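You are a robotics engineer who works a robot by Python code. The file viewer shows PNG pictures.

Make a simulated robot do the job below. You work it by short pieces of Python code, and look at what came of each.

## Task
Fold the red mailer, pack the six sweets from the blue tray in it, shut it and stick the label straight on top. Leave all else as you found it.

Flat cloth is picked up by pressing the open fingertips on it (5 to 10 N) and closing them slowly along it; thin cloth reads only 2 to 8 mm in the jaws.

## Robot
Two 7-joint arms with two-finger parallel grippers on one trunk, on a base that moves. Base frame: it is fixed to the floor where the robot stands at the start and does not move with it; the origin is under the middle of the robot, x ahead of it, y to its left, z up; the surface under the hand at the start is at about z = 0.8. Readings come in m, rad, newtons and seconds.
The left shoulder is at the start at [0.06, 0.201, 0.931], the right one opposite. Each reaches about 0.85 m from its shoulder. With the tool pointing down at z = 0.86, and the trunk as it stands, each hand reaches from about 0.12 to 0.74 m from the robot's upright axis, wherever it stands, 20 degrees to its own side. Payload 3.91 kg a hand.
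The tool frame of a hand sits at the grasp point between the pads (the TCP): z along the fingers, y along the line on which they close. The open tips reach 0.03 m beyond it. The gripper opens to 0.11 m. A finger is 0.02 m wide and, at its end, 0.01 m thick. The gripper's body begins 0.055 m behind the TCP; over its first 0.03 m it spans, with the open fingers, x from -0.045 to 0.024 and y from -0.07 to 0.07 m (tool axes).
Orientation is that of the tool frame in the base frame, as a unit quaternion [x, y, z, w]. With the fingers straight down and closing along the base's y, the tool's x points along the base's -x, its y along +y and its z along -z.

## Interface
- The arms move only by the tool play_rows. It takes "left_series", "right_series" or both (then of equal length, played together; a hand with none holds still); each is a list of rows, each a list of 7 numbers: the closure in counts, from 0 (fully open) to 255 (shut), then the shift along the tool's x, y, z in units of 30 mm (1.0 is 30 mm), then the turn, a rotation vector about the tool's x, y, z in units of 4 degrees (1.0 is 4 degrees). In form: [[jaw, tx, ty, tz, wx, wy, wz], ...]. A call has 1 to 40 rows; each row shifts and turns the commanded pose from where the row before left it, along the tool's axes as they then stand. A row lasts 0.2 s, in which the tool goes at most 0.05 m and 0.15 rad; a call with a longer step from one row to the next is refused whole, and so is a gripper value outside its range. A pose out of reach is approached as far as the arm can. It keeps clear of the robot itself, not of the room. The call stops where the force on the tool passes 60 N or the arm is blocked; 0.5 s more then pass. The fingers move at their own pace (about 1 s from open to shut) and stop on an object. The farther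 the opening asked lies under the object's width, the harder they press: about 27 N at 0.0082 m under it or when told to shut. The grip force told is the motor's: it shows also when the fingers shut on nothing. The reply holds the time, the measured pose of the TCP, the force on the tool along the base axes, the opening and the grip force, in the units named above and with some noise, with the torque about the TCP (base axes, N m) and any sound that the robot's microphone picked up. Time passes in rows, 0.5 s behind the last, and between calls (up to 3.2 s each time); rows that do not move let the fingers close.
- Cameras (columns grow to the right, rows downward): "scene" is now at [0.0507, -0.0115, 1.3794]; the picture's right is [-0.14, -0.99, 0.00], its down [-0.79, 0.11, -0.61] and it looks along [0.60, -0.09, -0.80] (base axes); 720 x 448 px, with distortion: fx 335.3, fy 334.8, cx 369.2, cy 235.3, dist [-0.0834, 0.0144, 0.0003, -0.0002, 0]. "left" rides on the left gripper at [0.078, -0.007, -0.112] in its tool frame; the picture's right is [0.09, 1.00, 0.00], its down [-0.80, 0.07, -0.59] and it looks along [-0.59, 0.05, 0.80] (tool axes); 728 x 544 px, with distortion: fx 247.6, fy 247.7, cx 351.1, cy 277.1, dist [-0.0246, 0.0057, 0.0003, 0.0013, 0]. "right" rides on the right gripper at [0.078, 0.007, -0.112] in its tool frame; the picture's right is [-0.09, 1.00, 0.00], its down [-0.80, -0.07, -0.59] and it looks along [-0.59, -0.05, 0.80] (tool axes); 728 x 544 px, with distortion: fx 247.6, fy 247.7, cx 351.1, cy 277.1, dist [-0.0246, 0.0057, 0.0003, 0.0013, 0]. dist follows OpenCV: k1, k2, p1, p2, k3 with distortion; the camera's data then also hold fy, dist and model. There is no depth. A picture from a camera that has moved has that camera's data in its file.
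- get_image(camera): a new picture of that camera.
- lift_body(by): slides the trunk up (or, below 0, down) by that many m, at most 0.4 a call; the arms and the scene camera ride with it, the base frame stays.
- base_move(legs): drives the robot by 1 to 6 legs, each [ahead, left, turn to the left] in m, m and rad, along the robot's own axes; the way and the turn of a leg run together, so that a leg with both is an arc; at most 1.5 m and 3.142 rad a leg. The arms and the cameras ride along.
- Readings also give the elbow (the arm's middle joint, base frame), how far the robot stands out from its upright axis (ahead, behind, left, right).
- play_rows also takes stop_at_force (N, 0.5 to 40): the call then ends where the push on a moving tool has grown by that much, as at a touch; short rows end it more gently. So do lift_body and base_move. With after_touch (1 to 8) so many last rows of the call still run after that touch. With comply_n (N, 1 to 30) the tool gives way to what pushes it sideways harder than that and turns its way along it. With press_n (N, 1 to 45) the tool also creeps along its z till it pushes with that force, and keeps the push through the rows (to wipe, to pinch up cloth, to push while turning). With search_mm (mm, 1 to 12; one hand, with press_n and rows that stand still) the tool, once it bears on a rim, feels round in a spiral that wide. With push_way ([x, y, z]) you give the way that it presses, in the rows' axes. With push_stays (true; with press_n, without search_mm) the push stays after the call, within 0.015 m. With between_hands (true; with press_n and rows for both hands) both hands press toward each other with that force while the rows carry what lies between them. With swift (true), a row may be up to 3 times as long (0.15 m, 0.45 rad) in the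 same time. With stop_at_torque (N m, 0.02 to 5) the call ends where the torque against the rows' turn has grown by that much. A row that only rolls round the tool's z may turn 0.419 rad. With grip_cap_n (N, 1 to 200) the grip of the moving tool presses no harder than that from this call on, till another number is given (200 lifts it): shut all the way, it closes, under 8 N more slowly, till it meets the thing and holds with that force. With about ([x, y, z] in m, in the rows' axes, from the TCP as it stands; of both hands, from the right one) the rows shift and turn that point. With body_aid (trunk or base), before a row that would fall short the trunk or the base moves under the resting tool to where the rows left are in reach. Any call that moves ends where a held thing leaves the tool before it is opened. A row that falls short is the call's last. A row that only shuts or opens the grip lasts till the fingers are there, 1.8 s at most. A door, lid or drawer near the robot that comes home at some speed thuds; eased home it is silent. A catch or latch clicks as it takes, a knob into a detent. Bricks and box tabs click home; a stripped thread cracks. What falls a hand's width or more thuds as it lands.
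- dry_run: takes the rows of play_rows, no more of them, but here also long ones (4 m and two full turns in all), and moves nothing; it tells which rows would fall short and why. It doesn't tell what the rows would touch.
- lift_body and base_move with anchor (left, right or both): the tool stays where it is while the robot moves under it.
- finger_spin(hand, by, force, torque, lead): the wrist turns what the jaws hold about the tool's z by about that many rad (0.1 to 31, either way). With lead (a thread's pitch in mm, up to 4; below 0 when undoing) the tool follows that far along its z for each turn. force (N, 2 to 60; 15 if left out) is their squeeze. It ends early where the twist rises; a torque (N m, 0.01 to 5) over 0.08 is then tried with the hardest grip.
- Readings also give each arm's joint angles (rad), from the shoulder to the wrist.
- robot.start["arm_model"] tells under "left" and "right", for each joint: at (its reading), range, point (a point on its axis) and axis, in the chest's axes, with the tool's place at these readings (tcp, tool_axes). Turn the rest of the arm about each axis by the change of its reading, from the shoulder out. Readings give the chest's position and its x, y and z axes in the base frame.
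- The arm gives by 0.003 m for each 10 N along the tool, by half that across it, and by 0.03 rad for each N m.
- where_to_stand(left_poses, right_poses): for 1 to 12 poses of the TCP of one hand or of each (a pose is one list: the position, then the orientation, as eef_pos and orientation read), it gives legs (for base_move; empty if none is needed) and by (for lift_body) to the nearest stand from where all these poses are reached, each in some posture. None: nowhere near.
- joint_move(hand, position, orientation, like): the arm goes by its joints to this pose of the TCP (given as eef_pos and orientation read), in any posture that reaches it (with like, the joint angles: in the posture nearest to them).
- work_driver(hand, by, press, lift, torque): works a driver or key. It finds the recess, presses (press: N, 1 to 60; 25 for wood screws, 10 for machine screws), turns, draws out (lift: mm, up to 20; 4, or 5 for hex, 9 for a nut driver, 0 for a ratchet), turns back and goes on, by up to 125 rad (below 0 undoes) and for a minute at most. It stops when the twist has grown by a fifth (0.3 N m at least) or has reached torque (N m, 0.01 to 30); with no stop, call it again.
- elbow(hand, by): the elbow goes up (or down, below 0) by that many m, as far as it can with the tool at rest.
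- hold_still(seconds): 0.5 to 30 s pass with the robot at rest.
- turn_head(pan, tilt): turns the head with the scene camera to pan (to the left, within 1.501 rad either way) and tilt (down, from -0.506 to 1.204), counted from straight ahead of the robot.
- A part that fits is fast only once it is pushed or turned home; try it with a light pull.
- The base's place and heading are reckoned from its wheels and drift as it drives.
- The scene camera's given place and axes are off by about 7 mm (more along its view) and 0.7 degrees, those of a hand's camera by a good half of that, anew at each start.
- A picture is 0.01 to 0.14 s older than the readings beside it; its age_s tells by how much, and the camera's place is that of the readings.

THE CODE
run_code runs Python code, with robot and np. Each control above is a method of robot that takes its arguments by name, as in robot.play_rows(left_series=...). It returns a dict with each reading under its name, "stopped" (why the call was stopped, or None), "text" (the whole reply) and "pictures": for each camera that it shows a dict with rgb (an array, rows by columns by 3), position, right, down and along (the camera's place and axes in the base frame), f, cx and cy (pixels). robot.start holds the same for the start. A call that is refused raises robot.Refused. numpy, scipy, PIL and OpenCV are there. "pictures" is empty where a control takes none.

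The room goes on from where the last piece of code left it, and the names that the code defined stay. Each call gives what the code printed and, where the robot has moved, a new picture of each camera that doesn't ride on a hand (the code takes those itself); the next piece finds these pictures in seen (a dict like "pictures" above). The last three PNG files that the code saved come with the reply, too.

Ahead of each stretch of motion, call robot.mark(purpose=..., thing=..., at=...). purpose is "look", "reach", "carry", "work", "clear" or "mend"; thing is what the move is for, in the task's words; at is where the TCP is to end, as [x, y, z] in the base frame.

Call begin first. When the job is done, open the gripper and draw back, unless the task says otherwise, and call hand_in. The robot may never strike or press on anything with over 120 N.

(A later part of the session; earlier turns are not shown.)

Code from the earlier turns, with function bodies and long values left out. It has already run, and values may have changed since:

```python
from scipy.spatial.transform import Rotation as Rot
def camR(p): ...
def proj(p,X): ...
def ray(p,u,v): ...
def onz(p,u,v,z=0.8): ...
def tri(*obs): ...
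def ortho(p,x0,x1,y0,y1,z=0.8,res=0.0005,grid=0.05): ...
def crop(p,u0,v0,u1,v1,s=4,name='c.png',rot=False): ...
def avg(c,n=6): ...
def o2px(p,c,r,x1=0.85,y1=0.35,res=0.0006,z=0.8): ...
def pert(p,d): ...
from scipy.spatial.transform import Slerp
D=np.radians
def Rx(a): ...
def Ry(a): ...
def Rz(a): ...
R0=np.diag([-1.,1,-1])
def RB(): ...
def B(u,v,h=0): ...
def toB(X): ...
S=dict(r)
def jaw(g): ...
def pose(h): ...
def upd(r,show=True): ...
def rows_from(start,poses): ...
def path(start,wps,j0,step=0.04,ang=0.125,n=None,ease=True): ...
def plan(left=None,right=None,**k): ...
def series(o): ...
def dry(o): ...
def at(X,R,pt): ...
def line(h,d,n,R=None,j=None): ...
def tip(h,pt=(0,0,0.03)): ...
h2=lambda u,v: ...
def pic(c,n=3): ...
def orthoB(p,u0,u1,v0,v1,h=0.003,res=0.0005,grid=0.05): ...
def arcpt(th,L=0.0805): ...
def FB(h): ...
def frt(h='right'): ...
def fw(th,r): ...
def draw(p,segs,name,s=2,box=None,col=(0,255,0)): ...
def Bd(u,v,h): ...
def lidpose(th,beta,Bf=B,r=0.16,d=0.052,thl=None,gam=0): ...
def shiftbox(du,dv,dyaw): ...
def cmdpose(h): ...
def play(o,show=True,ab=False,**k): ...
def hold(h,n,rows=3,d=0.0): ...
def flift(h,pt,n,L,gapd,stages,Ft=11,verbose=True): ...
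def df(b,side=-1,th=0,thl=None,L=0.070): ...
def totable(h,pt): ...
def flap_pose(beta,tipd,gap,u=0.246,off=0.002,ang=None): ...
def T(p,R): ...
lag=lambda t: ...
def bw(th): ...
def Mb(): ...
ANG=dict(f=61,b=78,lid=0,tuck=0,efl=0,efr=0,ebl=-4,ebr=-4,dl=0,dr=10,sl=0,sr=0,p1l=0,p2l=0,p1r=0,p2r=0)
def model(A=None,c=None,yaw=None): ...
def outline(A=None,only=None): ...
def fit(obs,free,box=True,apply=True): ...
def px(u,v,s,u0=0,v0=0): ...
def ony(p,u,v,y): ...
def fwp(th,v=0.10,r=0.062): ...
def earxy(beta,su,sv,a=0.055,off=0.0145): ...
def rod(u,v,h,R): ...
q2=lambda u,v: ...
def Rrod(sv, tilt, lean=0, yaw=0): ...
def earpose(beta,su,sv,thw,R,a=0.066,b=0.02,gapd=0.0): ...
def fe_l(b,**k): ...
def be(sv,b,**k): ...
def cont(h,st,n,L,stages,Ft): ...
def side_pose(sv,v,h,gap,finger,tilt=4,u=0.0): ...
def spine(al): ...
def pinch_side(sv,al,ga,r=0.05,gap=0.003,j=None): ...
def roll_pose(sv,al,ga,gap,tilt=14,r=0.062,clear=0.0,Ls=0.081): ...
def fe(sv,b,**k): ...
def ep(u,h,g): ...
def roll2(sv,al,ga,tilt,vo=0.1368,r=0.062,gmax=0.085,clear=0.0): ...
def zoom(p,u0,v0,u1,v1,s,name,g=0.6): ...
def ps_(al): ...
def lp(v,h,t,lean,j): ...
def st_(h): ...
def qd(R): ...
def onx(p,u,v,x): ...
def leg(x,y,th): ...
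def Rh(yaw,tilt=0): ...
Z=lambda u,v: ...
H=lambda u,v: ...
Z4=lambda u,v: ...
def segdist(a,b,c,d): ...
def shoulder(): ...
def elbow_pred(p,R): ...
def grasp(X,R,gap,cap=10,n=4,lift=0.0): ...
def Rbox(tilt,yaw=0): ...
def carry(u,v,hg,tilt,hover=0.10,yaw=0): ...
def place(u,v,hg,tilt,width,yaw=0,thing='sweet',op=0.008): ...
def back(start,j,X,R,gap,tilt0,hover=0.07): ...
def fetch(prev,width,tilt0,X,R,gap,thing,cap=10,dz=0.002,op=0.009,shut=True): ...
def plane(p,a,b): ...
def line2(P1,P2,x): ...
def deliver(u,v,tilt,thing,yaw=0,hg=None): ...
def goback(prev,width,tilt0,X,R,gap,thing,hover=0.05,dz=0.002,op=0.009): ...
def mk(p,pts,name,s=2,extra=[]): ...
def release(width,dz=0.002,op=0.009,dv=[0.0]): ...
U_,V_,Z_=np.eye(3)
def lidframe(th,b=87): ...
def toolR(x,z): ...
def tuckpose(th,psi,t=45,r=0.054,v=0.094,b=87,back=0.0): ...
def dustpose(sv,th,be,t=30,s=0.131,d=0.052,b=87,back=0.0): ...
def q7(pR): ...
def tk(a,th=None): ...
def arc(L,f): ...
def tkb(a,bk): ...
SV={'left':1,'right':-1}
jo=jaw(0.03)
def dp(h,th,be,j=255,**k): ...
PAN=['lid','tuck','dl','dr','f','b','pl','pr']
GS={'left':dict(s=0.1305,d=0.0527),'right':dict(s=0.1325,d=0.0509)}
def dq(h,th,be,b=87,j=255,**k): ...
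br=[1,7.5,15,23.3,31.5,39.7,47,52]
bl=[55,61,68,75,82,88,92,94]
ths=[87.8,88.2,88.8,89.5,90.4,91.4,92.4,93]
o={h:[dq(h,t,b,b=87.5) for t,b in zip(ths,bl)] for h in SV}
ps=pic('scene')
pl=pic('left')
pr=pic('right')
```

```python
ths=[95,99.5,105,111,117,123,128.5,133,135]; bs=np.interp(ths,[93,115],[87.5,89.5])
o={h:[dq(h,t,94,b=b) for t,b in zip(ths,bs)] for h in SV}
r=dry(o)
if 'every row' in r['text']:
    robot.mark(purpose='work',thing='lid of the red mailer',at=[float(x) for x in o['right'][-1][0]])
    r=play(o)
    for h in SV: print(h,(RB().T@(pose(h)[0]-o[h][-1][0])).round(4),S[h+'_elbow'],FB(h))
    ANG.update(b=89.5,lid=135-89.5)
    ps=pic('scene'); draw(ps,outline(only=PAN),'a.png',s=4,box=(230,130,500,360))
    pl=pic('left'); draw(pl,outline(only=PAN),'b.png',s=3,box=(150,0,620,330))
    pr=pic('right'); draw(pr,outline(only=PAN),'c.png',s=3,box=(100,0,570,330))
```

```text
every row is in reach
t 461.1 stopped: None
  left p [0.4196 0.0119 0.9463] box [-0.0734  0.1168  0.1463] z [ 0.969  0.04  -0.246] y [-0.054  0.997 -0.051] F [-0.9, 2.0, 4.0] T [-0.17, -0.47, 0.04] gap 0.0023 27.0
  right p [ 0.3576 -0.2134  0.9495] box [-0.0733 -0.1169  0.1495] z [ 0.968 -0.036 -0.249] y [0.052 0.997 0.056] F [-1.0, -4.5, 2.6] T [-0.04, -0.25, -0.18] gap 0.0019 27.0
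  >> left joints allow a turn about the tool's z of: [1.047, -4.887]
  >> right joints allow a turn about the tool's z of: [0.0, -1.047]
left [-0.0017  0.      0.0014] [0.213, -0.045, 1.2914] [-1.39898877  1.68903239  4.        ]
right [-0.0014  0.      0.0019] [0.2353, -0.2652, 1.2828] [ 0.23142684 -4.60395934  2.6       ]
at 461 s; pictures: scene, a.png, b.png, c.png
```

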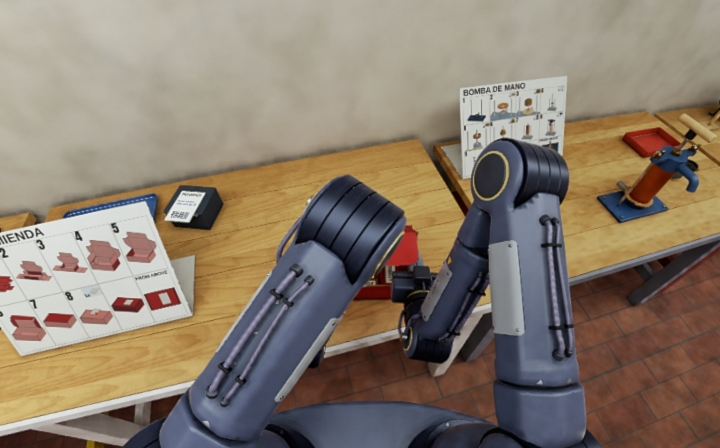

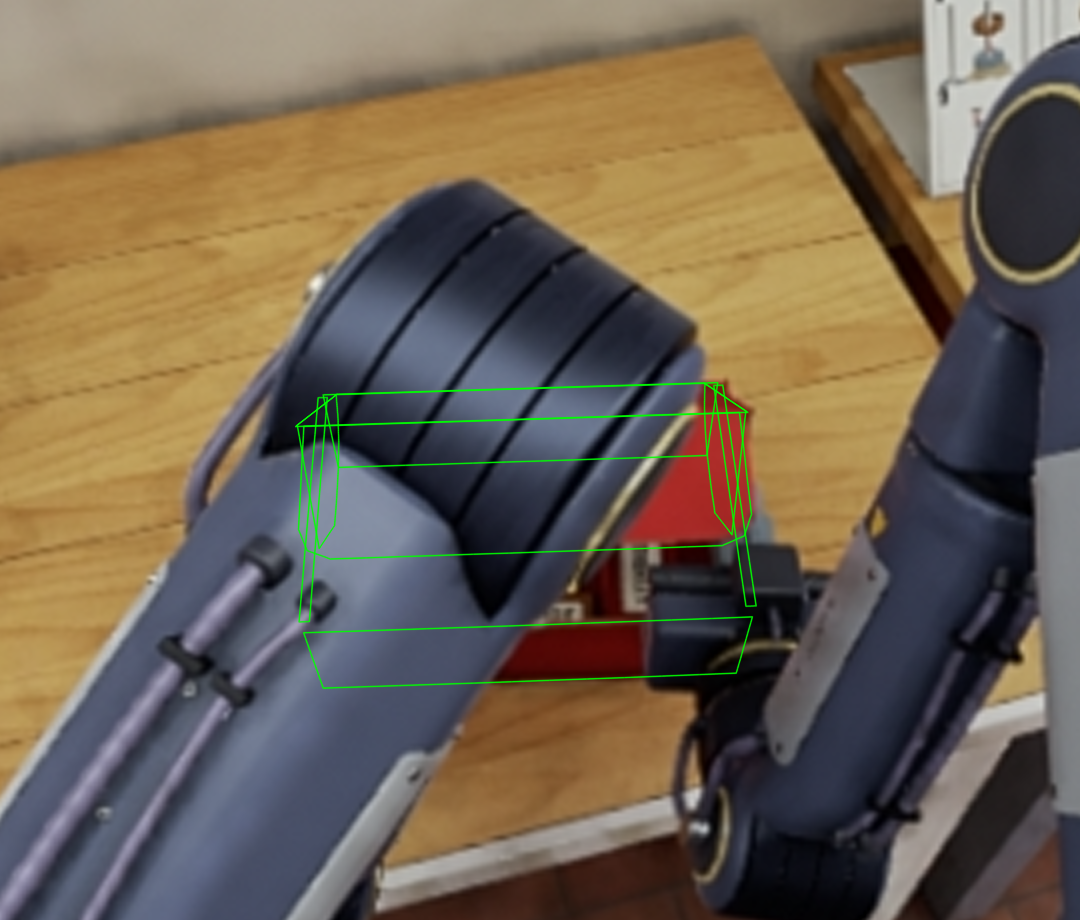

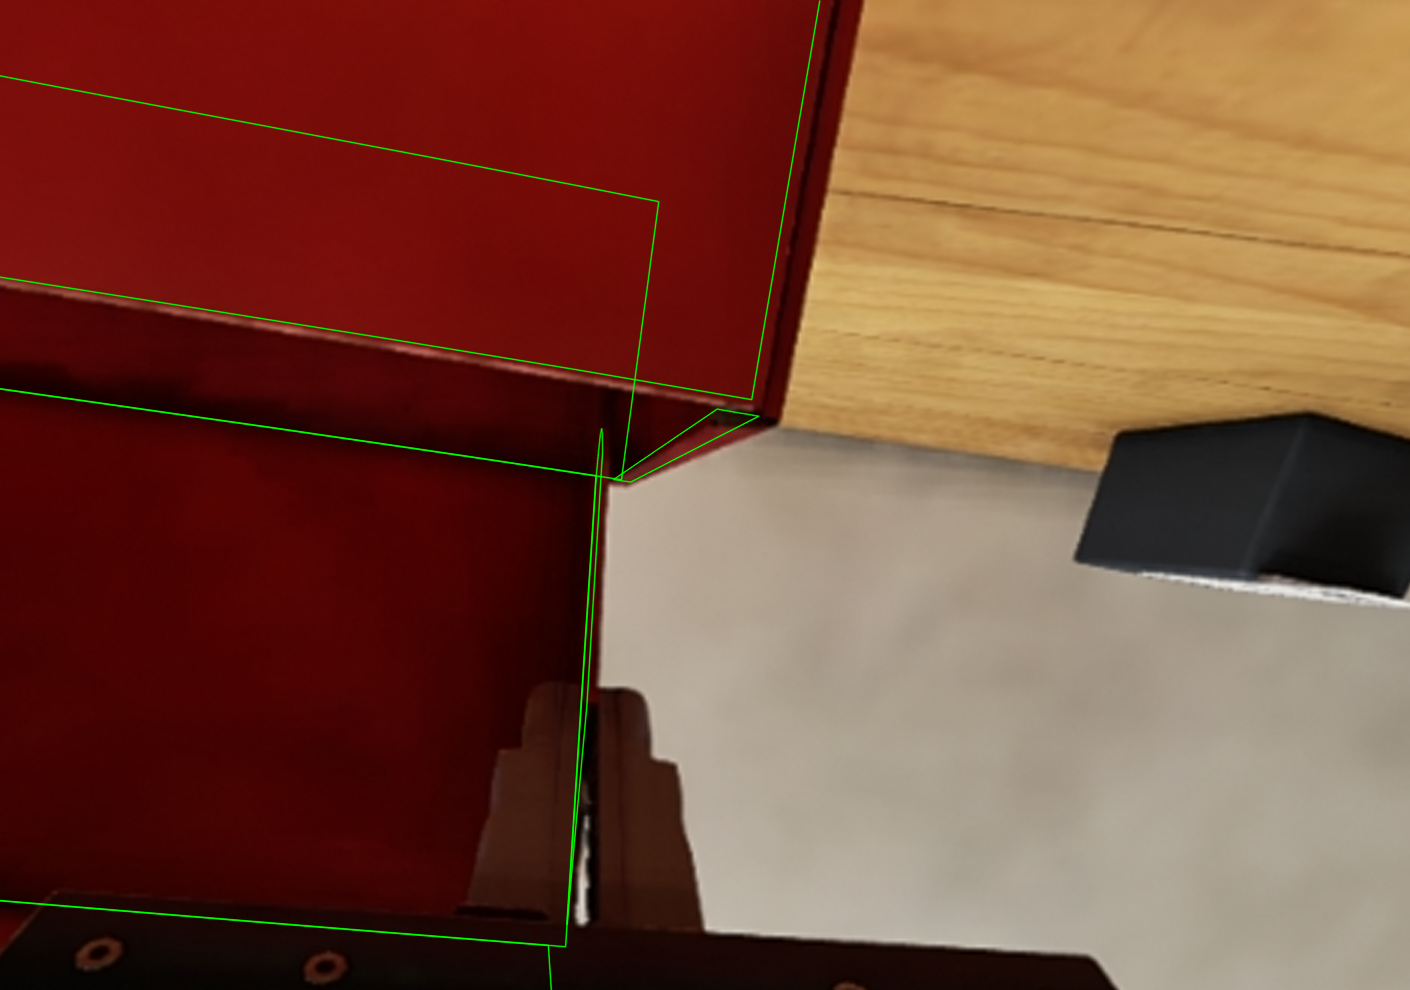

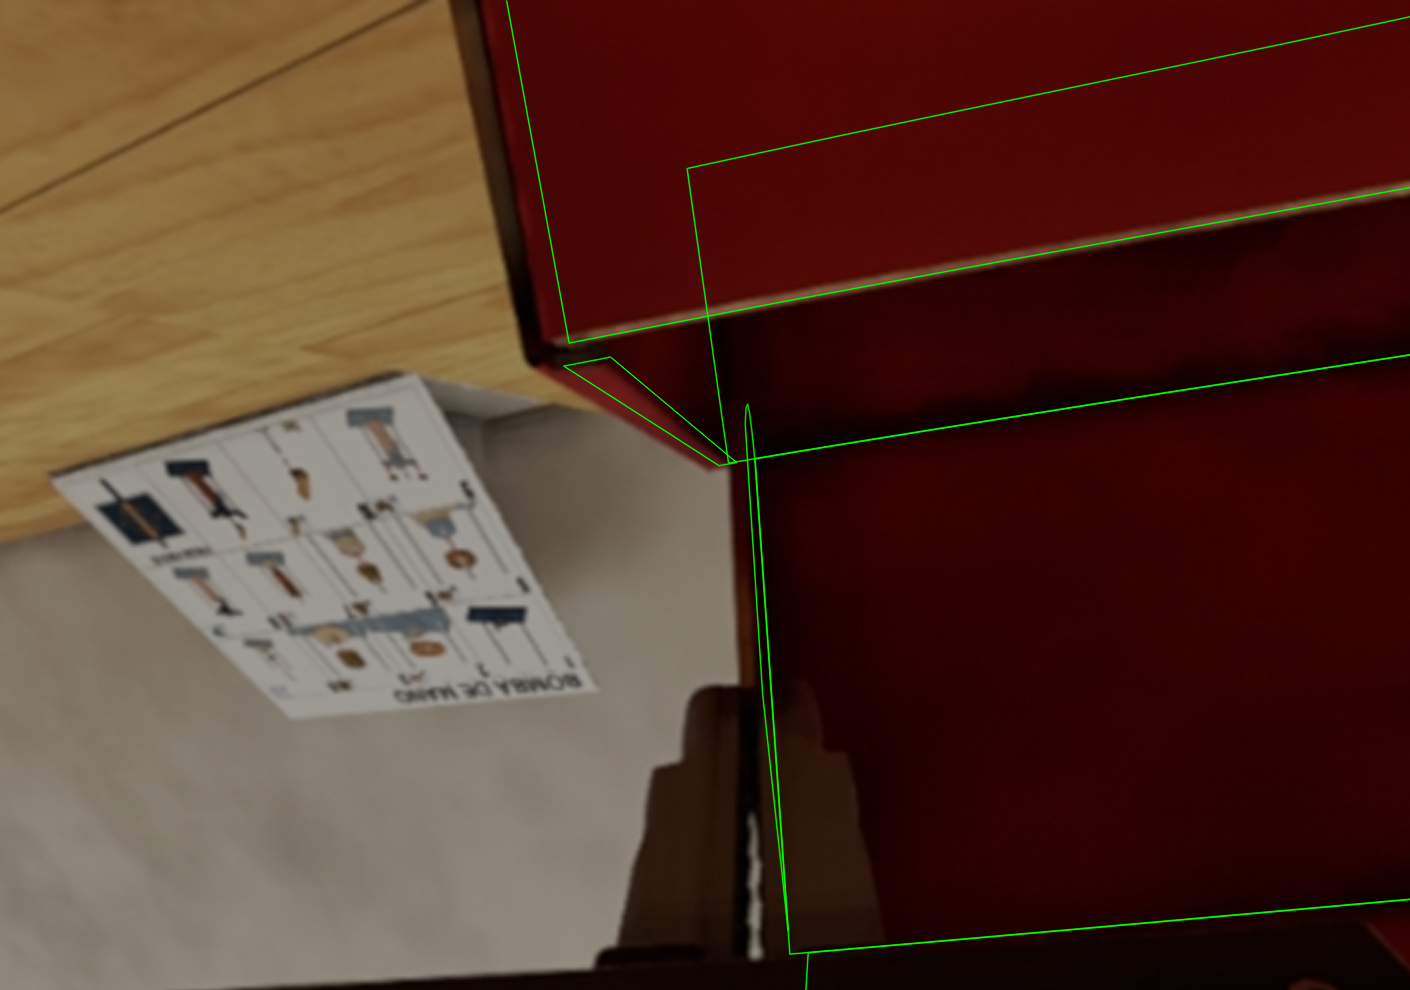

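```python
def cloud(A=None,only=('lid','tuck','dl','dr','f','b','sl','sr','il','ir')):
    M=model(A); out=[];nm=[]
    for k in only:
        P=M[k]; c=P.mean(0); pts=[]
        for a,b in zip(P,np.roll(P,-1,0)):
            n=max(2,int(np.linalg.norm(b-a)/0.003))
            E=np.linspace(a,b,n)
            for f in np.linspace(0,1,28)[:-1]: pts.append(E+(c-E)*f)
        pts=np.concatenate(pts); out.append(pts); nm+=[k]*len(pts)
    return np.concatenate(out),np.array(nm)
def gboxes(g):
    b={}
    for s in (1,-1):
        y=sorted([s*g/2,s*(g/2+0.010)]); b['tip%+d'%s]=([-.01,y[0],0.0],[.01,y[1],0.03])
        y=sorted([s*g/2,s*(g/2+0.018)]); b['fin%+d'%s]=([-.011,y[0],-0.055],[.011,y[1],0.005])
    b['body']=([-.045,-.07,-.13],[.024,.07,-.055]); b['cam']=([.055,-.03,-.135],[.10,.03,-.09]); b['wrist']=([-.045,-.045,-.25],[.045,.045,-.13])
    return b
def clear(p,R,j,C):
    g=0.11*(1-j/255); L=(C[0]-p)@R; best=[]
    for k,(lo,hi) in gboxes(g).items():
        d=np.linalg.norm(np.maximum(np.maximum(np.array(lo)-L,L-np.array(hi)),0),axis=1); i=d.argmin(); best.append((round(d[i]-0.00125,4),k,C[1][i]))
    return sorted(best)
def touch(X,n,R,off=0.0):
    """TCP so that the shut fingertips' deepest corner lies off above plane point X (box frame, normal n)"""
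    nl=R.T@(RB()@n); c=np.array([-0.008*np.sign(nl[0]),-0.008*np.sign(nl[1]),0.028])
    return at(B(*(X+n*(off+0.002))),R,c)
RLID=RB()@Rx(-20)@Ry(-5)@R0
def lidp(phi,off=0.0,s=0.125,v=0.03,b=89.5,R=None):
    R=RLID if R is None else R
    H,es,en=lidframe(180-phi,b); return touch(H+s*es+v*V_-0.00125*en,-en,R,off),R,255
def tipat(u,v,h,R,j): return at(B(u,v,h),R,[0,0,0.03]),R,j
def mix(R1,R2,f): return Slerp([0,1],Rot.from_matrix(np.array([R1,R2])))(f).as_matrix()
p,R=pose('left'); jo=jaw(0.026)
print(toB(tip('left')))
w1=(p-R[:,2]*0.03+RB()@[0,0.003,0],R,jo)
wps=[w1,tipat(-0.085,0.145,0.155,mix(R,RLID,0.12),jo),tipat(-0.08,0.17,0.195,mix(R,RLID,0.4),jaw(0.015)),tipat(-0.045,0.14,0.235,mix(R,RLID,0.7),255),tipat(0.012,0.07,0.222,mix(R,RLID,0.93),255),lidp(45,0.02),lidp(45,0.005)]
rows=[(p,R,jo)]+path((p,R),wps,jo,step=0.03)
C=cloud()
for q in rows: print(toB(q[0]+q[1][:,2]*0.03).round(3),int(q[2]),clear(*q,C)[:2])
o={'left':rows}; r=dry(o)
print([ (k,S[k]) for k in S if 'joint' in k])
```

```text
[-0.54880385  0.09580892 -0.66106773]
[-0.044  0.118  0.139] 194 [(np.float64(0.0075), 'body', np.str_('tuck')), (np.float64(0.0116), 'tip-1', np.str_('dl'))]
[-0.057  0.117  0.141] 194 [(np.float64(0.0109), 'tip+1', np.str_('dl')), (np.float64(0.0125), 'tip-1', np.str_('dl'))]
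[-0.074  0.121  0.147] 194 [(np.float64(0.0153), 'tip-1', np.str_('dl')), (np.float64(0.0166), 'fin-1', np.str_('tuck'))]
[-0.084  0.142  0.153] 194 [(np.float64(0.0107), 'fin-1', np.str_('tuck')), (np.float64(0.0146), 'tip-1', np.str_('tuck'))]
[-0.087  0.154  0.164] 201 [(np.float64(0.0127), 'fin-1', np.str_('tuck')), (np.float64(0.0184), 'tip-1', np.str_('tuck'))]
[-0.085  0.164  0.179] 210 [(np.float64(0.0252), 'fin-1', np.str_('tuck')), (np.float64(0.0276), 'tip-1', np.str_('tuck'))]
[-0.081  0.17   0.193] 219 [(np.float64(0.033), 'tip-1', np.str_('tuck')), (np.float64(0.035), 'fin-1', np.str_('tuck'))]
[-0.074  0.167  0.208] 229 [(np.float64(0.0349), 'tip-1', np.str_('tuck')), (np.float64(0.0441), 'fin-1', np.str_('tuck'))]
[-0.062  0.157  0.225] 240 [(np.float64(0.0371), 'tip-1', np.str_('tuck')), (np.float64(0.0475), 'tip+1', np.str_('tuck'))]
[-0.049  0.144  0.235] 251 [(np.float64(0.0379), 'tip-1', np.str_('tuck')), (np.float64(0.0413), 'tip+1', np.str_('tuck'))]
[-0.033  0.129  0.234] 255 [(np.float64(0.0302), 'tip+1', np.str_('lid')), (np.float64(0.0302), 'tip-1', np.str_('lid'))]
[-0.011  0.108  0.23 ] 255 [(np.float64(0.0251), 'tip+1', np.str_('tuck')), (np.float64(0.0277), 'tip-1', np.str_('lid'))]
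[0.007 0.083 0.225] 255 [(np.float64(0.0333), 'tip+1', np.str_('lid')), (np.float64(0.0354), 'tip-1', np.str_('lid'))]
[0.015 0.057 0.218] 255 [(np.float64(0.0336), 'tip+1', np.str_('lid')), (np.float64(0.0359), 'tip-1', np.str_('lid'))]
[0.022 0.029 0.2  ] 255 [(np.float64(0.0261), 'tip+1', np.str_('lid')), (np.float64(0.0285), 'tip-1', np.str_('lid'))]
[0.021 0.022 0.185] 255 [(np.float64(0.0154), 'tip+1', np.str_('lid')), (np.float64(0.0178), 'tip-1', np.str_('lid'))]
[0.012 0.022 0.178] 255 [(np.float64(0.0038), 'tip+1', np.str_('lid')), (np.float64(0.0063), 'tip-1', np.str_('lid'))]
every row is in reach
[('left_joint angles', [-0.834, 1.319, -0.538, 2.323, 0.553, -1.384, 0.389]), ('right_joint angles', [-0.175, 1.127, 0.003, 2.339, -2.859, 1.658, 2.927]), ("left joints allow a turn about the tool's z of", [1.047, -4.887]), ("right joints allow a turn about the tool's z of", [0.0, -1.047])]
at 461 s; pictures: scene
```

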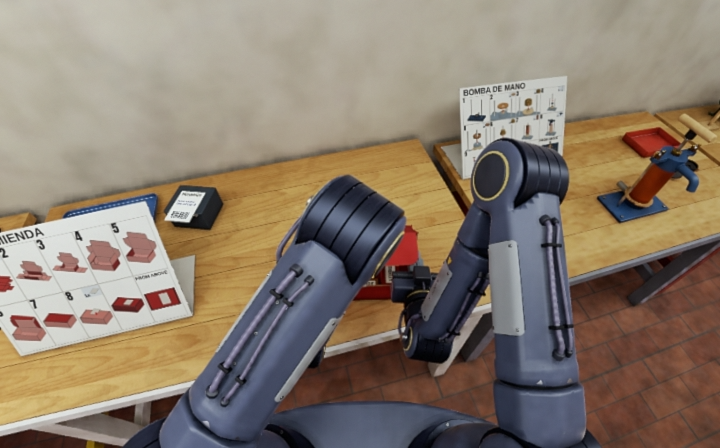

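```python
robot.mark(purpose='reach',thing='lid of the red mailer',at=[float(x) for x in rows[-1][0]])
r=play(o)
for h in SV: print(h,S[h+'_elbow'],FB(h))
print((RB().T@(pose('left')[0]-rows[-1][0])).round(4),clear(*pose('left'),255,C)[:2])
ANG['dl']=88
ps=pic('scene'); draw(ps,outline(only=PAN),'a.png',s=4,box=(230,130,500,360))
pl=pic('left'); draw(pl,outline(only=PAN),'b.png',s=2)
pr=pic('right'); draw(pr,outline(only=PAN),'c.png',s=2)
```

```text
t 465.9 stopped: None
  left p [ 0.48   -0.0929  1.0018] box [0.0127 0.0318 0.2018] z [ 0.069 -0.342 -0.937] y [-0.002  0.939 -0.343] F [-0.4, -0.7, 1.2] T [-0.06, -0.02, 0.03] gap 0.0001 21.9
  right p [ 0.3585 -0.2137  0.9498] box [-0.0723 -0.1169  0.1498] z [ 0.967 -0.037 -0.253] y [0.051 0.997 0.049] F [-1.8, -1.1, 3.2] T [-0.11, -0.14, -0.1] gap 0.0019 27.0
  >> left joints allow a turn about the tool's z of: [3.84, -3.316]
left [0.2953, 0.1598, 1.3684] [-0.19966071 -0.78111177  1.2       ]
right [0.2376, -0.2614, 1.2873] [-1.44308632 -1.53866887  3.2       ]
[ 0.003  -0.0005 -0.004 ] [(np.float64(0.003), 'tip+1', np.str_('lid')), (np.float64(0.0053), 'tip-1', np.str_('lid'))]
at 466 s; pictures: scene, a.png, b.png, c.png
```

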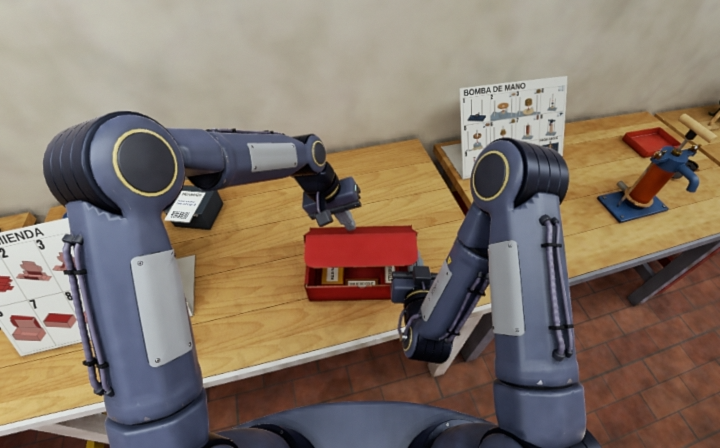

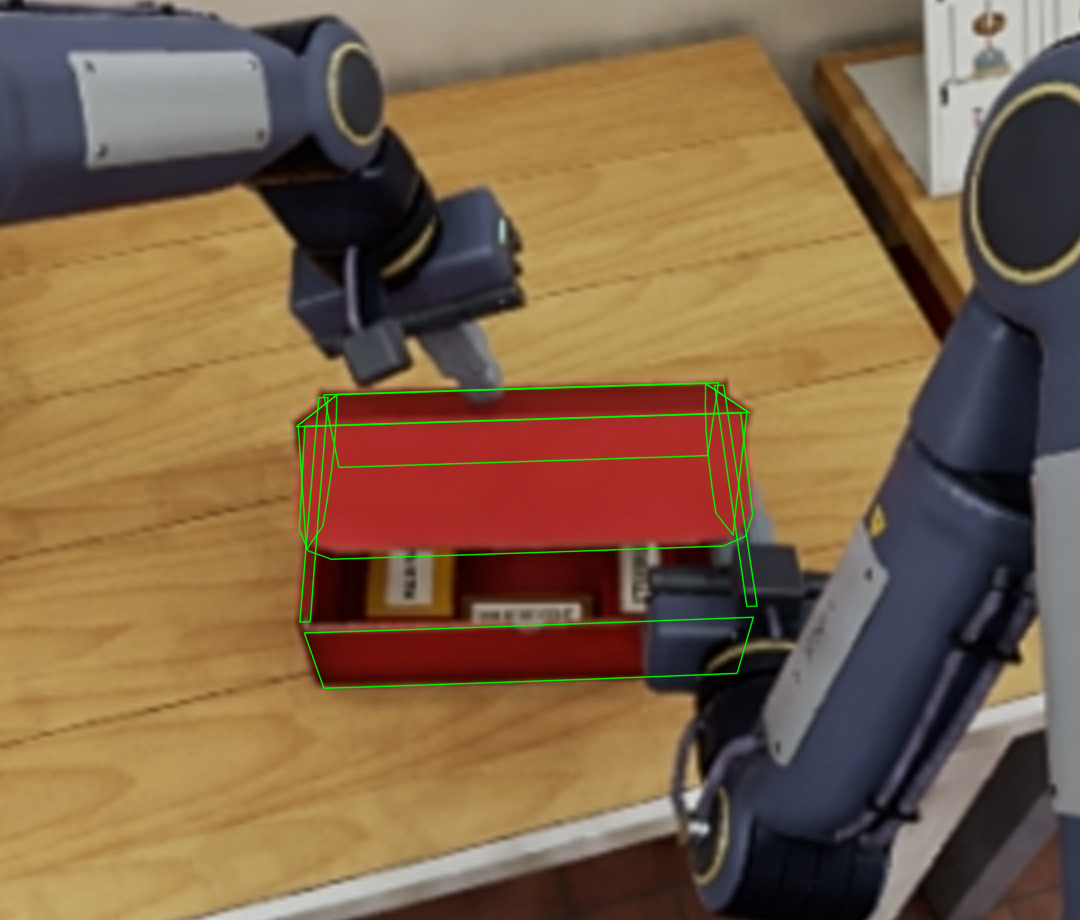

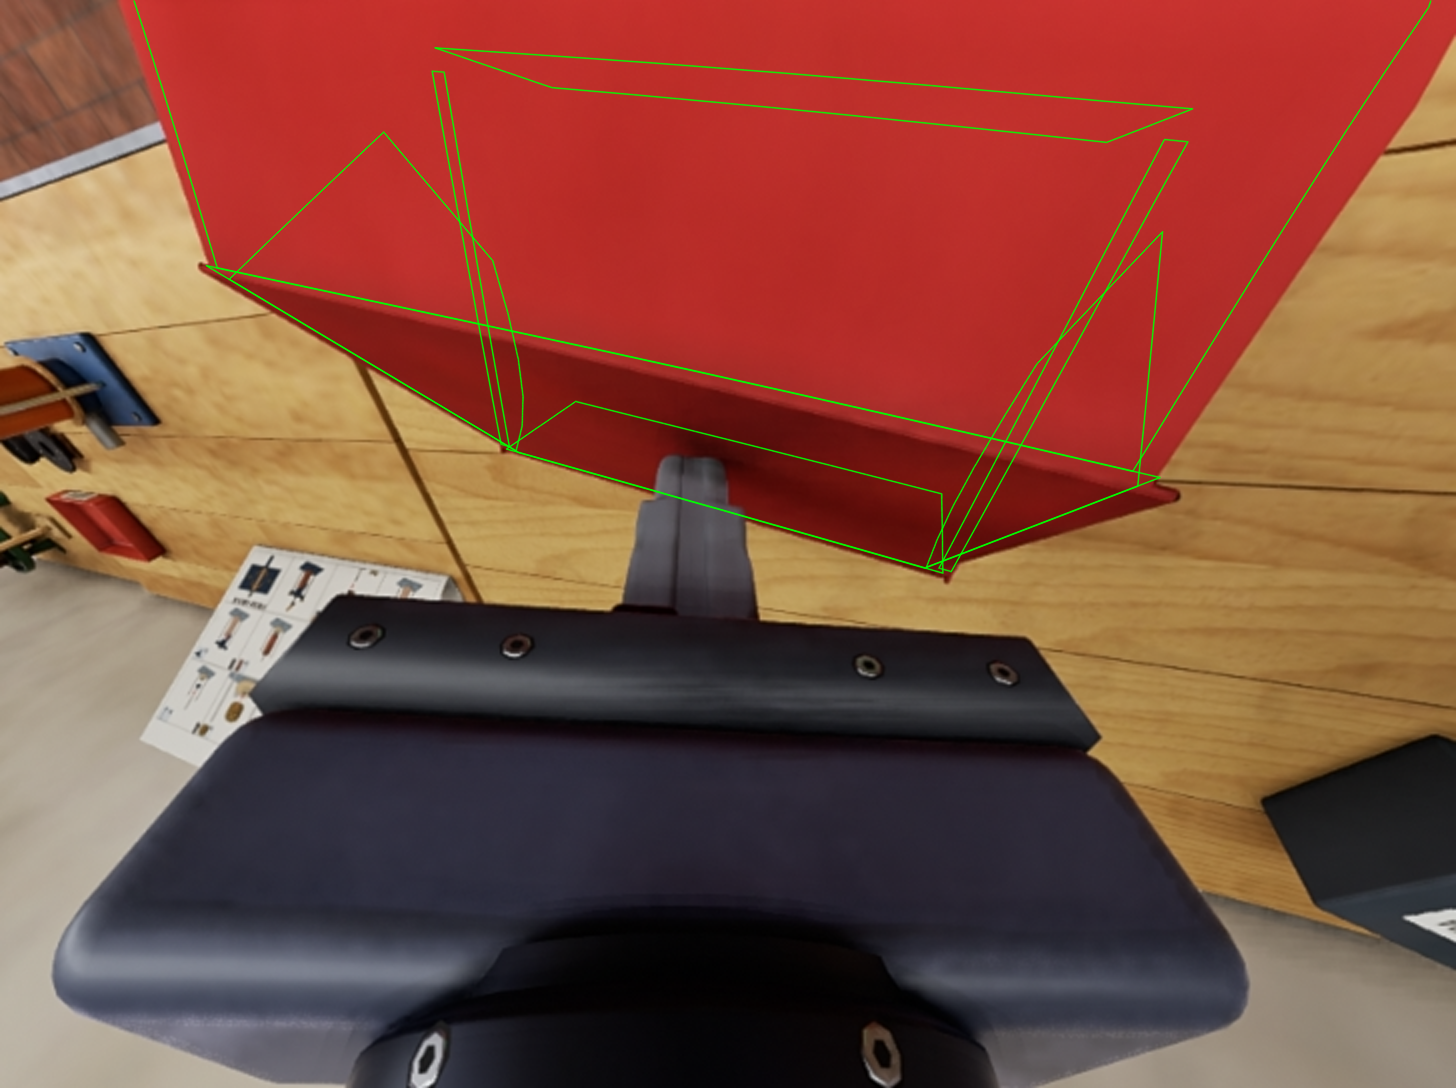

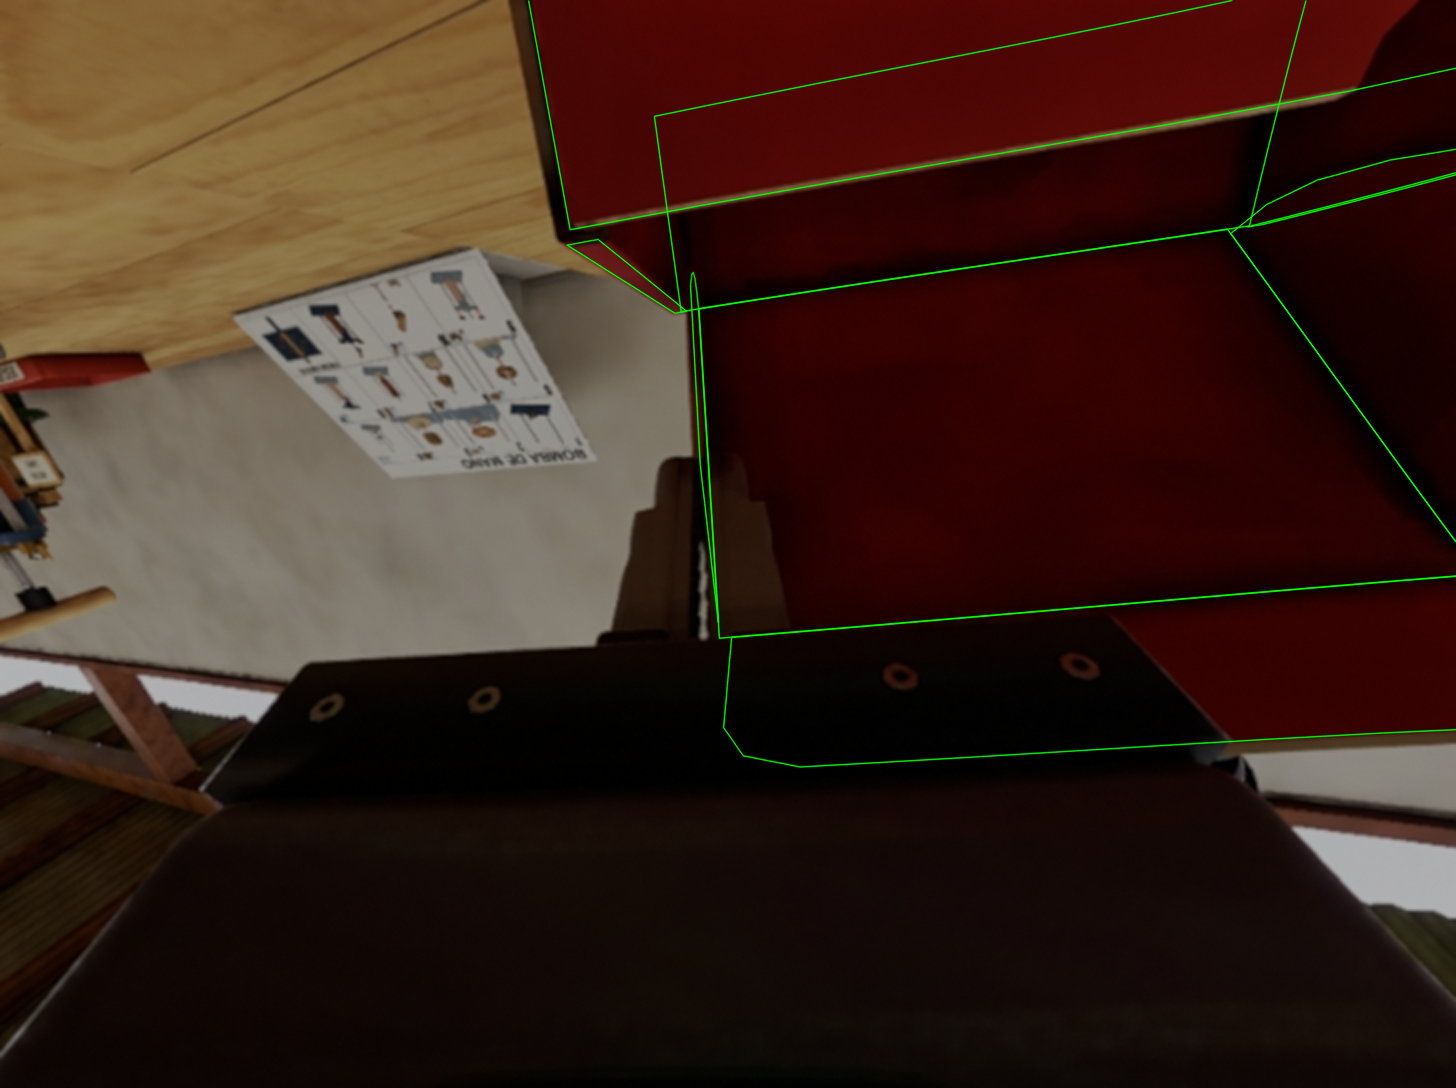

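```python
shiftbox(0.0015,0,-0.6)
def tuckp(phi,psi,off=0.0,r=0.05,v=-0.03,b=89.5,R=None):
    R=RT if R is None else R
    H,es,en=lidframe(180-phi,b); er=np.cos(D(psi))*es+np.sin(D(psi))*en; nn=np.sin(D(psi))*es-np.cos(D(psi))*en
    return touch(H+0.168*es+r*er+v*V_+0.00125*nn,nn,R,off),R,255
def AA(phi,psi,b=89.5): return dict(b=b,lid=180-phi-b,tuck=psi,dl=89,dr=89)
def build(RT_):
    global RT; RT=RT_
    p,R=pose('right')
    w1=(p-R[:,2]*0.03+RB()@[0,-0.003,0],R,jo)
    wps=[w1,tipat(-0.088,-0.147,0.153,mix(R,RT,0.15),jo),tipat(-0.105,-0.165,0.175,mix(R,RT,0.5),jaw(0.012)),tipat(-0.125,-0.12,0.19,mix(R,RT,0.85),255),tuckp(30,55,0.025,v=-0.045),tuckp(30,55,0.008)]
    rr=[(p,R,jo)]+path((p,R),wps,jo,step=0.025)
    n=len(rr); ph=np.interp(np.arange(n),[0,4,5,9,10],[45,45,43.5,32,30])
    pL,RL=pose('left'); H,es,en=lidframe(135,89.5)
    d0=pL-lidp(45)[0]
    ll=[]
    for i,f in enumerate(ph):
        q=lidp(f,s=0.122); w=np.clip((f-30)/15,0,1)
        ll.append((q[0]+w*(pL-lidp(45,s=0.122)[0]),q[1],255))
    return {'left':ll,'right':rr},ph
for nm,RT_ in (('y20',Rbox(42,20)),('lean',RB()@Rx(20)@Ry(-42)@R0),('y10',Rbox(42,10))):
    o,ph=build(RT_); n=len(ph)
    full={'left':o['left']+[lidp(30),lidp(30),lidp(22)],'right':o['right']+[tuckp(30,80),tuckp(30,106),tuckp(22,102,r=0.045)]}
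    print(nm,n); dry(full)
o,ph=build(Rbox(42,20))
for q,ql,f in zip(o['right'],o['left'],ph):
    C=cloud(AA(f,55)); print(round(f,1),toB(q[0]+q[1][:,2]*0.03).round(3),int(q[2]),[(float(a),b,str(c)) for a,b,c in clear(*q,C)[:2]],float(clear(*ql,C)[0][0]))
```

```text
{'c': array([ 0.46075754, -0.12058538,  0.8       ]), 'yaw': np.float64(-16.00646781949382)}
y20 14
right hand would fall short: row 4, 5, 6, 7 (row 4: joint 5, 7 at its end (1 is at the shoulder); short by 0.005 m and 0.017 rad; another posture of the arm reaches the last pose; with body_aid the robot looks for a place from which the rows are in reach)
lean 14
right hand would fall short: row 5, 6 (row 5: joint 5, 7 at its end (1 is at the shoulder); short by 0.023 m and 0.087 rad; another posture of the arm reaches the last pose; with body_aid the robot looks for a place from which the rows are in reach)
y10 14
right hand would fall short: row 5, 6 (row 5: joint 5, 7 at its end (1 is at the shoulder); short by 0.02 m and 0.087 rad; another posture of the arm reaches the last pose; with body_aid the robot looks for a place from which the rows are in reach)
45.0 [-0.044 -0.119  0.142] 194 [(0.0066, 'tip-1', 'dr'), (0.0082, 'body', 'tuck')] 0.0019
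45.0 [-0.053 -0.117  0.145] 194 [(0.0057, 'tip-1', 'dr'), (0.0135, 'fin+1', 'tuck')] 0.0019
45.0 [-0.07  -0.12   0.149] 194 [(0.0135, 'fin+1', 'tuck'), (0.0137, 'tip-1', 'dr')] 0.0019
45.0 [-0.084 -0.137  0.152] 194 [(0.0145, 'fin+1', 'tuck'), (0.0173, 'tip+1', 'tuck')] 0.0019
45.0 [-0.093 -0.154  0.157] 203 [(0.0194, 'fin+1', 'tuck'), (0.0251, 'tip+1', 'tuck')] 0.0019
43.5 [-0.102 -0.164  0.169] 219 [(0.0286, 'tip+1', 'tuck'), (0.0318, 'fin+1', 'tuck')] 0.0015
40.6 [-0.108 -0.16   0.18 ] 233 [(0.0296, 'tip+1', 'tuck'), (0.0411, 'fin+1', 'tuck')] 0.0009
37.8 [-0.119 -0.135  0.189] 247 [(0.0245, 'tip+1', 'tuck'), (0.0313, 'tip-1', 'tuck')] 0.0002
34.9 [-0.127 -0.11   0.19 ] 255 [(0.0311, 'tip-1', 'tuck'), (0.0313, 'tip+1', 'tuck')] -0.0003
32.0 [-0.126 -0.086  0.187] 255 [(0.0357, 'tip-1', 'tuck'), (0.0368, 'tip+1', 'tuck')] -0.0006
30.0 [-0.12  -0.06   0.182] 255 [(0.0345, 'tip-1', 'tuck'), (0.0359, 'tip+1', 'tuck')] -0.0007
30.0 [-0.113 -0.038  0.176] 255 [(0.0258, 'tip-1', 'tuck'), (0.0272, 'tip+1', 'tuck')] -0.0007
30.0 [-0.108 -0.025  0.166] 255 [(0.0148, 'tip-1', 'tuck'), (0.0162, 'tip+1', 'tuck')] -0.0007
30.0 [-0.105 -0.02   0.159] 255 [(0.0074, 'tip-1', 'tuck'), (0.0087, 'tip+1', 'tuck')] -0.0007
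at 466 s; pictures: scene
```

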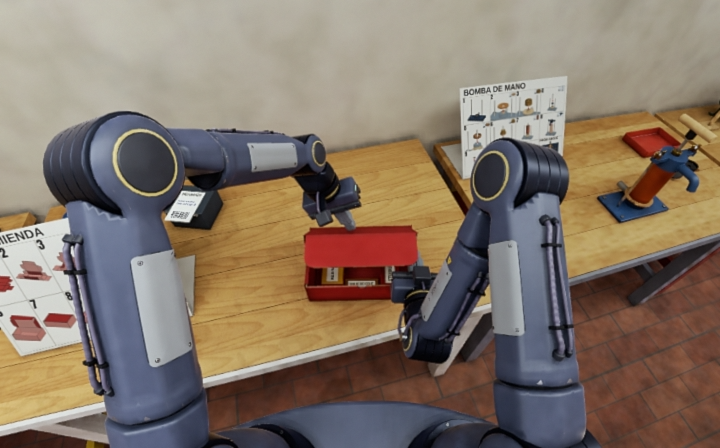

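```python
def Rt(tilt,yaw,roll=0): return Rbox(tilt,yaw)@Rz(roll)
def build(RT_,mid):
    global RT; RT=RT_
    p,R=pose('right')
    w1=(p-R[:,2]*0.028+RB()@[0,-0.003,0],R@Rz(-3),jo)
    wps=[w1]+mid+[tuckp(30,55,0.025,v=-0.05),tuckp(30,55,0.008,v=-0.035)]
    rr=[(p,R,jo)]+path((p,R),wps,jo,step=0.025)
    n=len(rr); ph=np.interp(np.arange(n),[0,4,5,9,10],[45,45,43.5,32,30])
    pL,RL=pose('left'); ll=[]
    for i,f in enumerate(ph):
        q=lidp(f,s=0.122); w=np.clip((f-30)/15,0,1)
        ll.append((q[0]+w*(pL-lidp(45,s=0.122)[0]),q[1],255))
    return {'left':ll,'right':rr},ph
opts={
 'A':(Rt(45,8,-10),[tipat(-0.088,-0.147,0.153,Rt(69,-10,-8),jo),tipat(-0.105,-0.16,0.175,Rt(58,-13,-12),jaw(0.012)),tipat(-0.125,-0.12,0.19,Rt(50,-5,-12),255)]),
 'B':(Rt(45,15,-10),[tipat(-0.088,-0.147,0.153,Rt(69,-8,-8),jo),tipat(-0.105,-0.16,0.175,Rt(58,-9,-12),jaw(0.012)),tipat(-0.125,-0.12,0.19,Rt(50,0,-12),255)]),
 'C':(Rt(45,0,0),[tipat(-0.088,-0.147,0.153,Rt(69,-10,-5),jo),tipat(-0.105,-0.16,0.175,Rt(58,-13,-5),jaw(0.012)),tipat(-0.125,-0.12,0.19,Rt(50,-8,-3),255)]),
}
for nm,(RT_,mid) in opts.items():
    o,ph=build(RT_,mid); n=len(ph)
    full={'left':o['left']+[lidp(30),lidp(30),lidp(22)],'right':o['right']+[tuckp(30,80,v=-0.035),tuckp(30,106,v=-0.035),tuckp(22,102,r=0.045,v=-0.035)]}
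    print(nm,n); dry(full)
    print([float(clear(*q,cloud(AA(f,55)))[0][0]) for q,f in zip(o['right'],ph)])
```

```text
A 13
every row is in reach
[0.0066, 0.0067, 0.0139, 0.0153, 0.0165, 0.0154, 0.0238, 0.0211, 0.0288, 0.0306, 0.0258, 0.0146, 0.0074]
B 14
every row is in reach
[0.0066, 0.0064, 0.013, 0.0155, 0.0174, 0.0161, 0.0245, 0.0218, 0.0299, 0.0356, 0.0345, 0.0252, 0.0142, 0.0074]
C 13
every row is in reach
[0.0066, 0.0065, 0.0141, 0.0144, 0.0139, 0.0199, 0.0225, 0.0217, 0.0287, 0.0303, 0.0259, 0.0147, 0.0074]
at 466 s; pictures: scene
```

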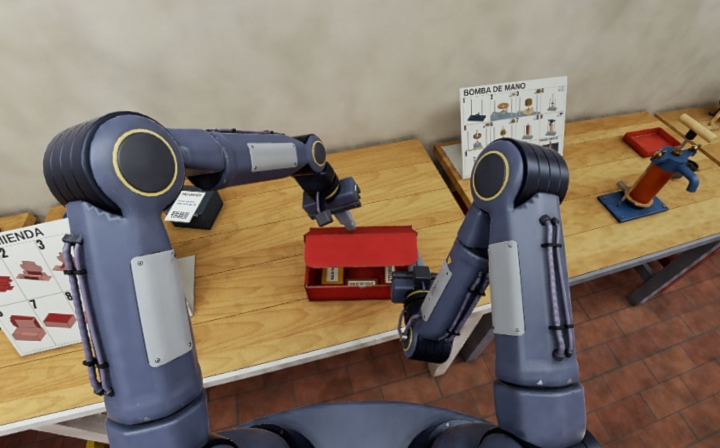

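```python
def hcloud(p,R,j):
    pts=[]
    for k,(lo,hi) in gboxes(0.11*(1-j/255)).items():
        g=np.stack(np.meshgrid(*[np.linspace(a,b,9) for a,b in zip(lo,hi)]),-1).reshape(-1,3); pts.append(g@R.T+p)
    pts=np.concatenate(pts); return pts,np.array(['hand']*len(pts))
o,ph=build(*opts['B'])
full={'left':o['left']+[lidp(30),lidp(30),lidp(22)],'right':o['right']+[tuckp(30,80,v=-0.035),tuckp(30,106,v=-0.035),tuckp(22,102,r=0.045,v=-0.035)]}
hh=[clear(*q,hcloud(*l))[0] for q,l in zip(full['right'],full['left'])]; print([(float(a),b) for a,b,c in hh])
if min(a for a,b,c in hh)>0.02:
    robot.mark(purpose='reach',thing='tuck flap of the red mailer',at=[float(x) for x in o['right'][-1][0]])
    r=play(o)
    for h in SV: print(h,(RB().T@(pose(h)[0]-o[h][-1][0])).round(4),S[h+'_elbow'],FB(h))
    ANG.update(AA(30,55))
    ps=pic('scene'); draw(ps,outline(only=PAN),'a.png',s=4,box=(230,130,500,360))
    pl=pic('left'); draw(pl,outline(only=PAN),'b.png',s=2)
    pr=pic('right'); draw(pr,outline(only=PAN),'c.png',s=2)
```

```text
[(0.1104, 'body'), (0.1105, 'body'), (0.1141, 'body'), (0.1201, 'body'), (0.1261, 'body'), (0.1231, 'body'), (0.117, 'body'), (0.1017, 'body'), (0.0887, 'body'), (0.0733, 'body'), (0.0577, 'body'), (0.0475, 'body'), (0.0402, 'body'), (0.0384, 'body'), (0.0597, 'body'), (0.0555, 'body'), (0.0554, 'body')]
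t 469.2 stopped: None
  left p [ 0.4572 -0.0864  0.9766] box [-0.0128  0.0319  0.1766] z [ 0.092 -0.333 -0.939] y [-0.005  0.942 -0.335] F [1.5, -0.6, 2.2] T [-0.05, -0.01, -0.02] gap 0.0001 21.1
  right p [ 0.3314 -0.1138  0.9784] box [-0.1262 -0.0291  0.1784] z [ 0.675  0.187 -0.714] y [-0.378  0.919 -0.116] F [0.0, -0.6, -0.6] T [-0.01, 0.02, 0.0] gap 0.0 21.6
  >> left joints allow a turn about the tool's z of: [4.014, -3.491]
  >> right joints allow a turn about the tool's z of: [2.094, -5.934]
left [-0.001  -0.0004  0.0012] [0.2922, 0.1609, 1.3707] [ 1.60729338 -0.16311955  2.2       ]
right [-0.0003  0.0008 -0.001 ] [0.1387, -0.2493, 1.4011] [ 0.16544752 -0.57673834 -0.6       ]
at 469 s; pictures: scene, a.png, b.png, c.png
```

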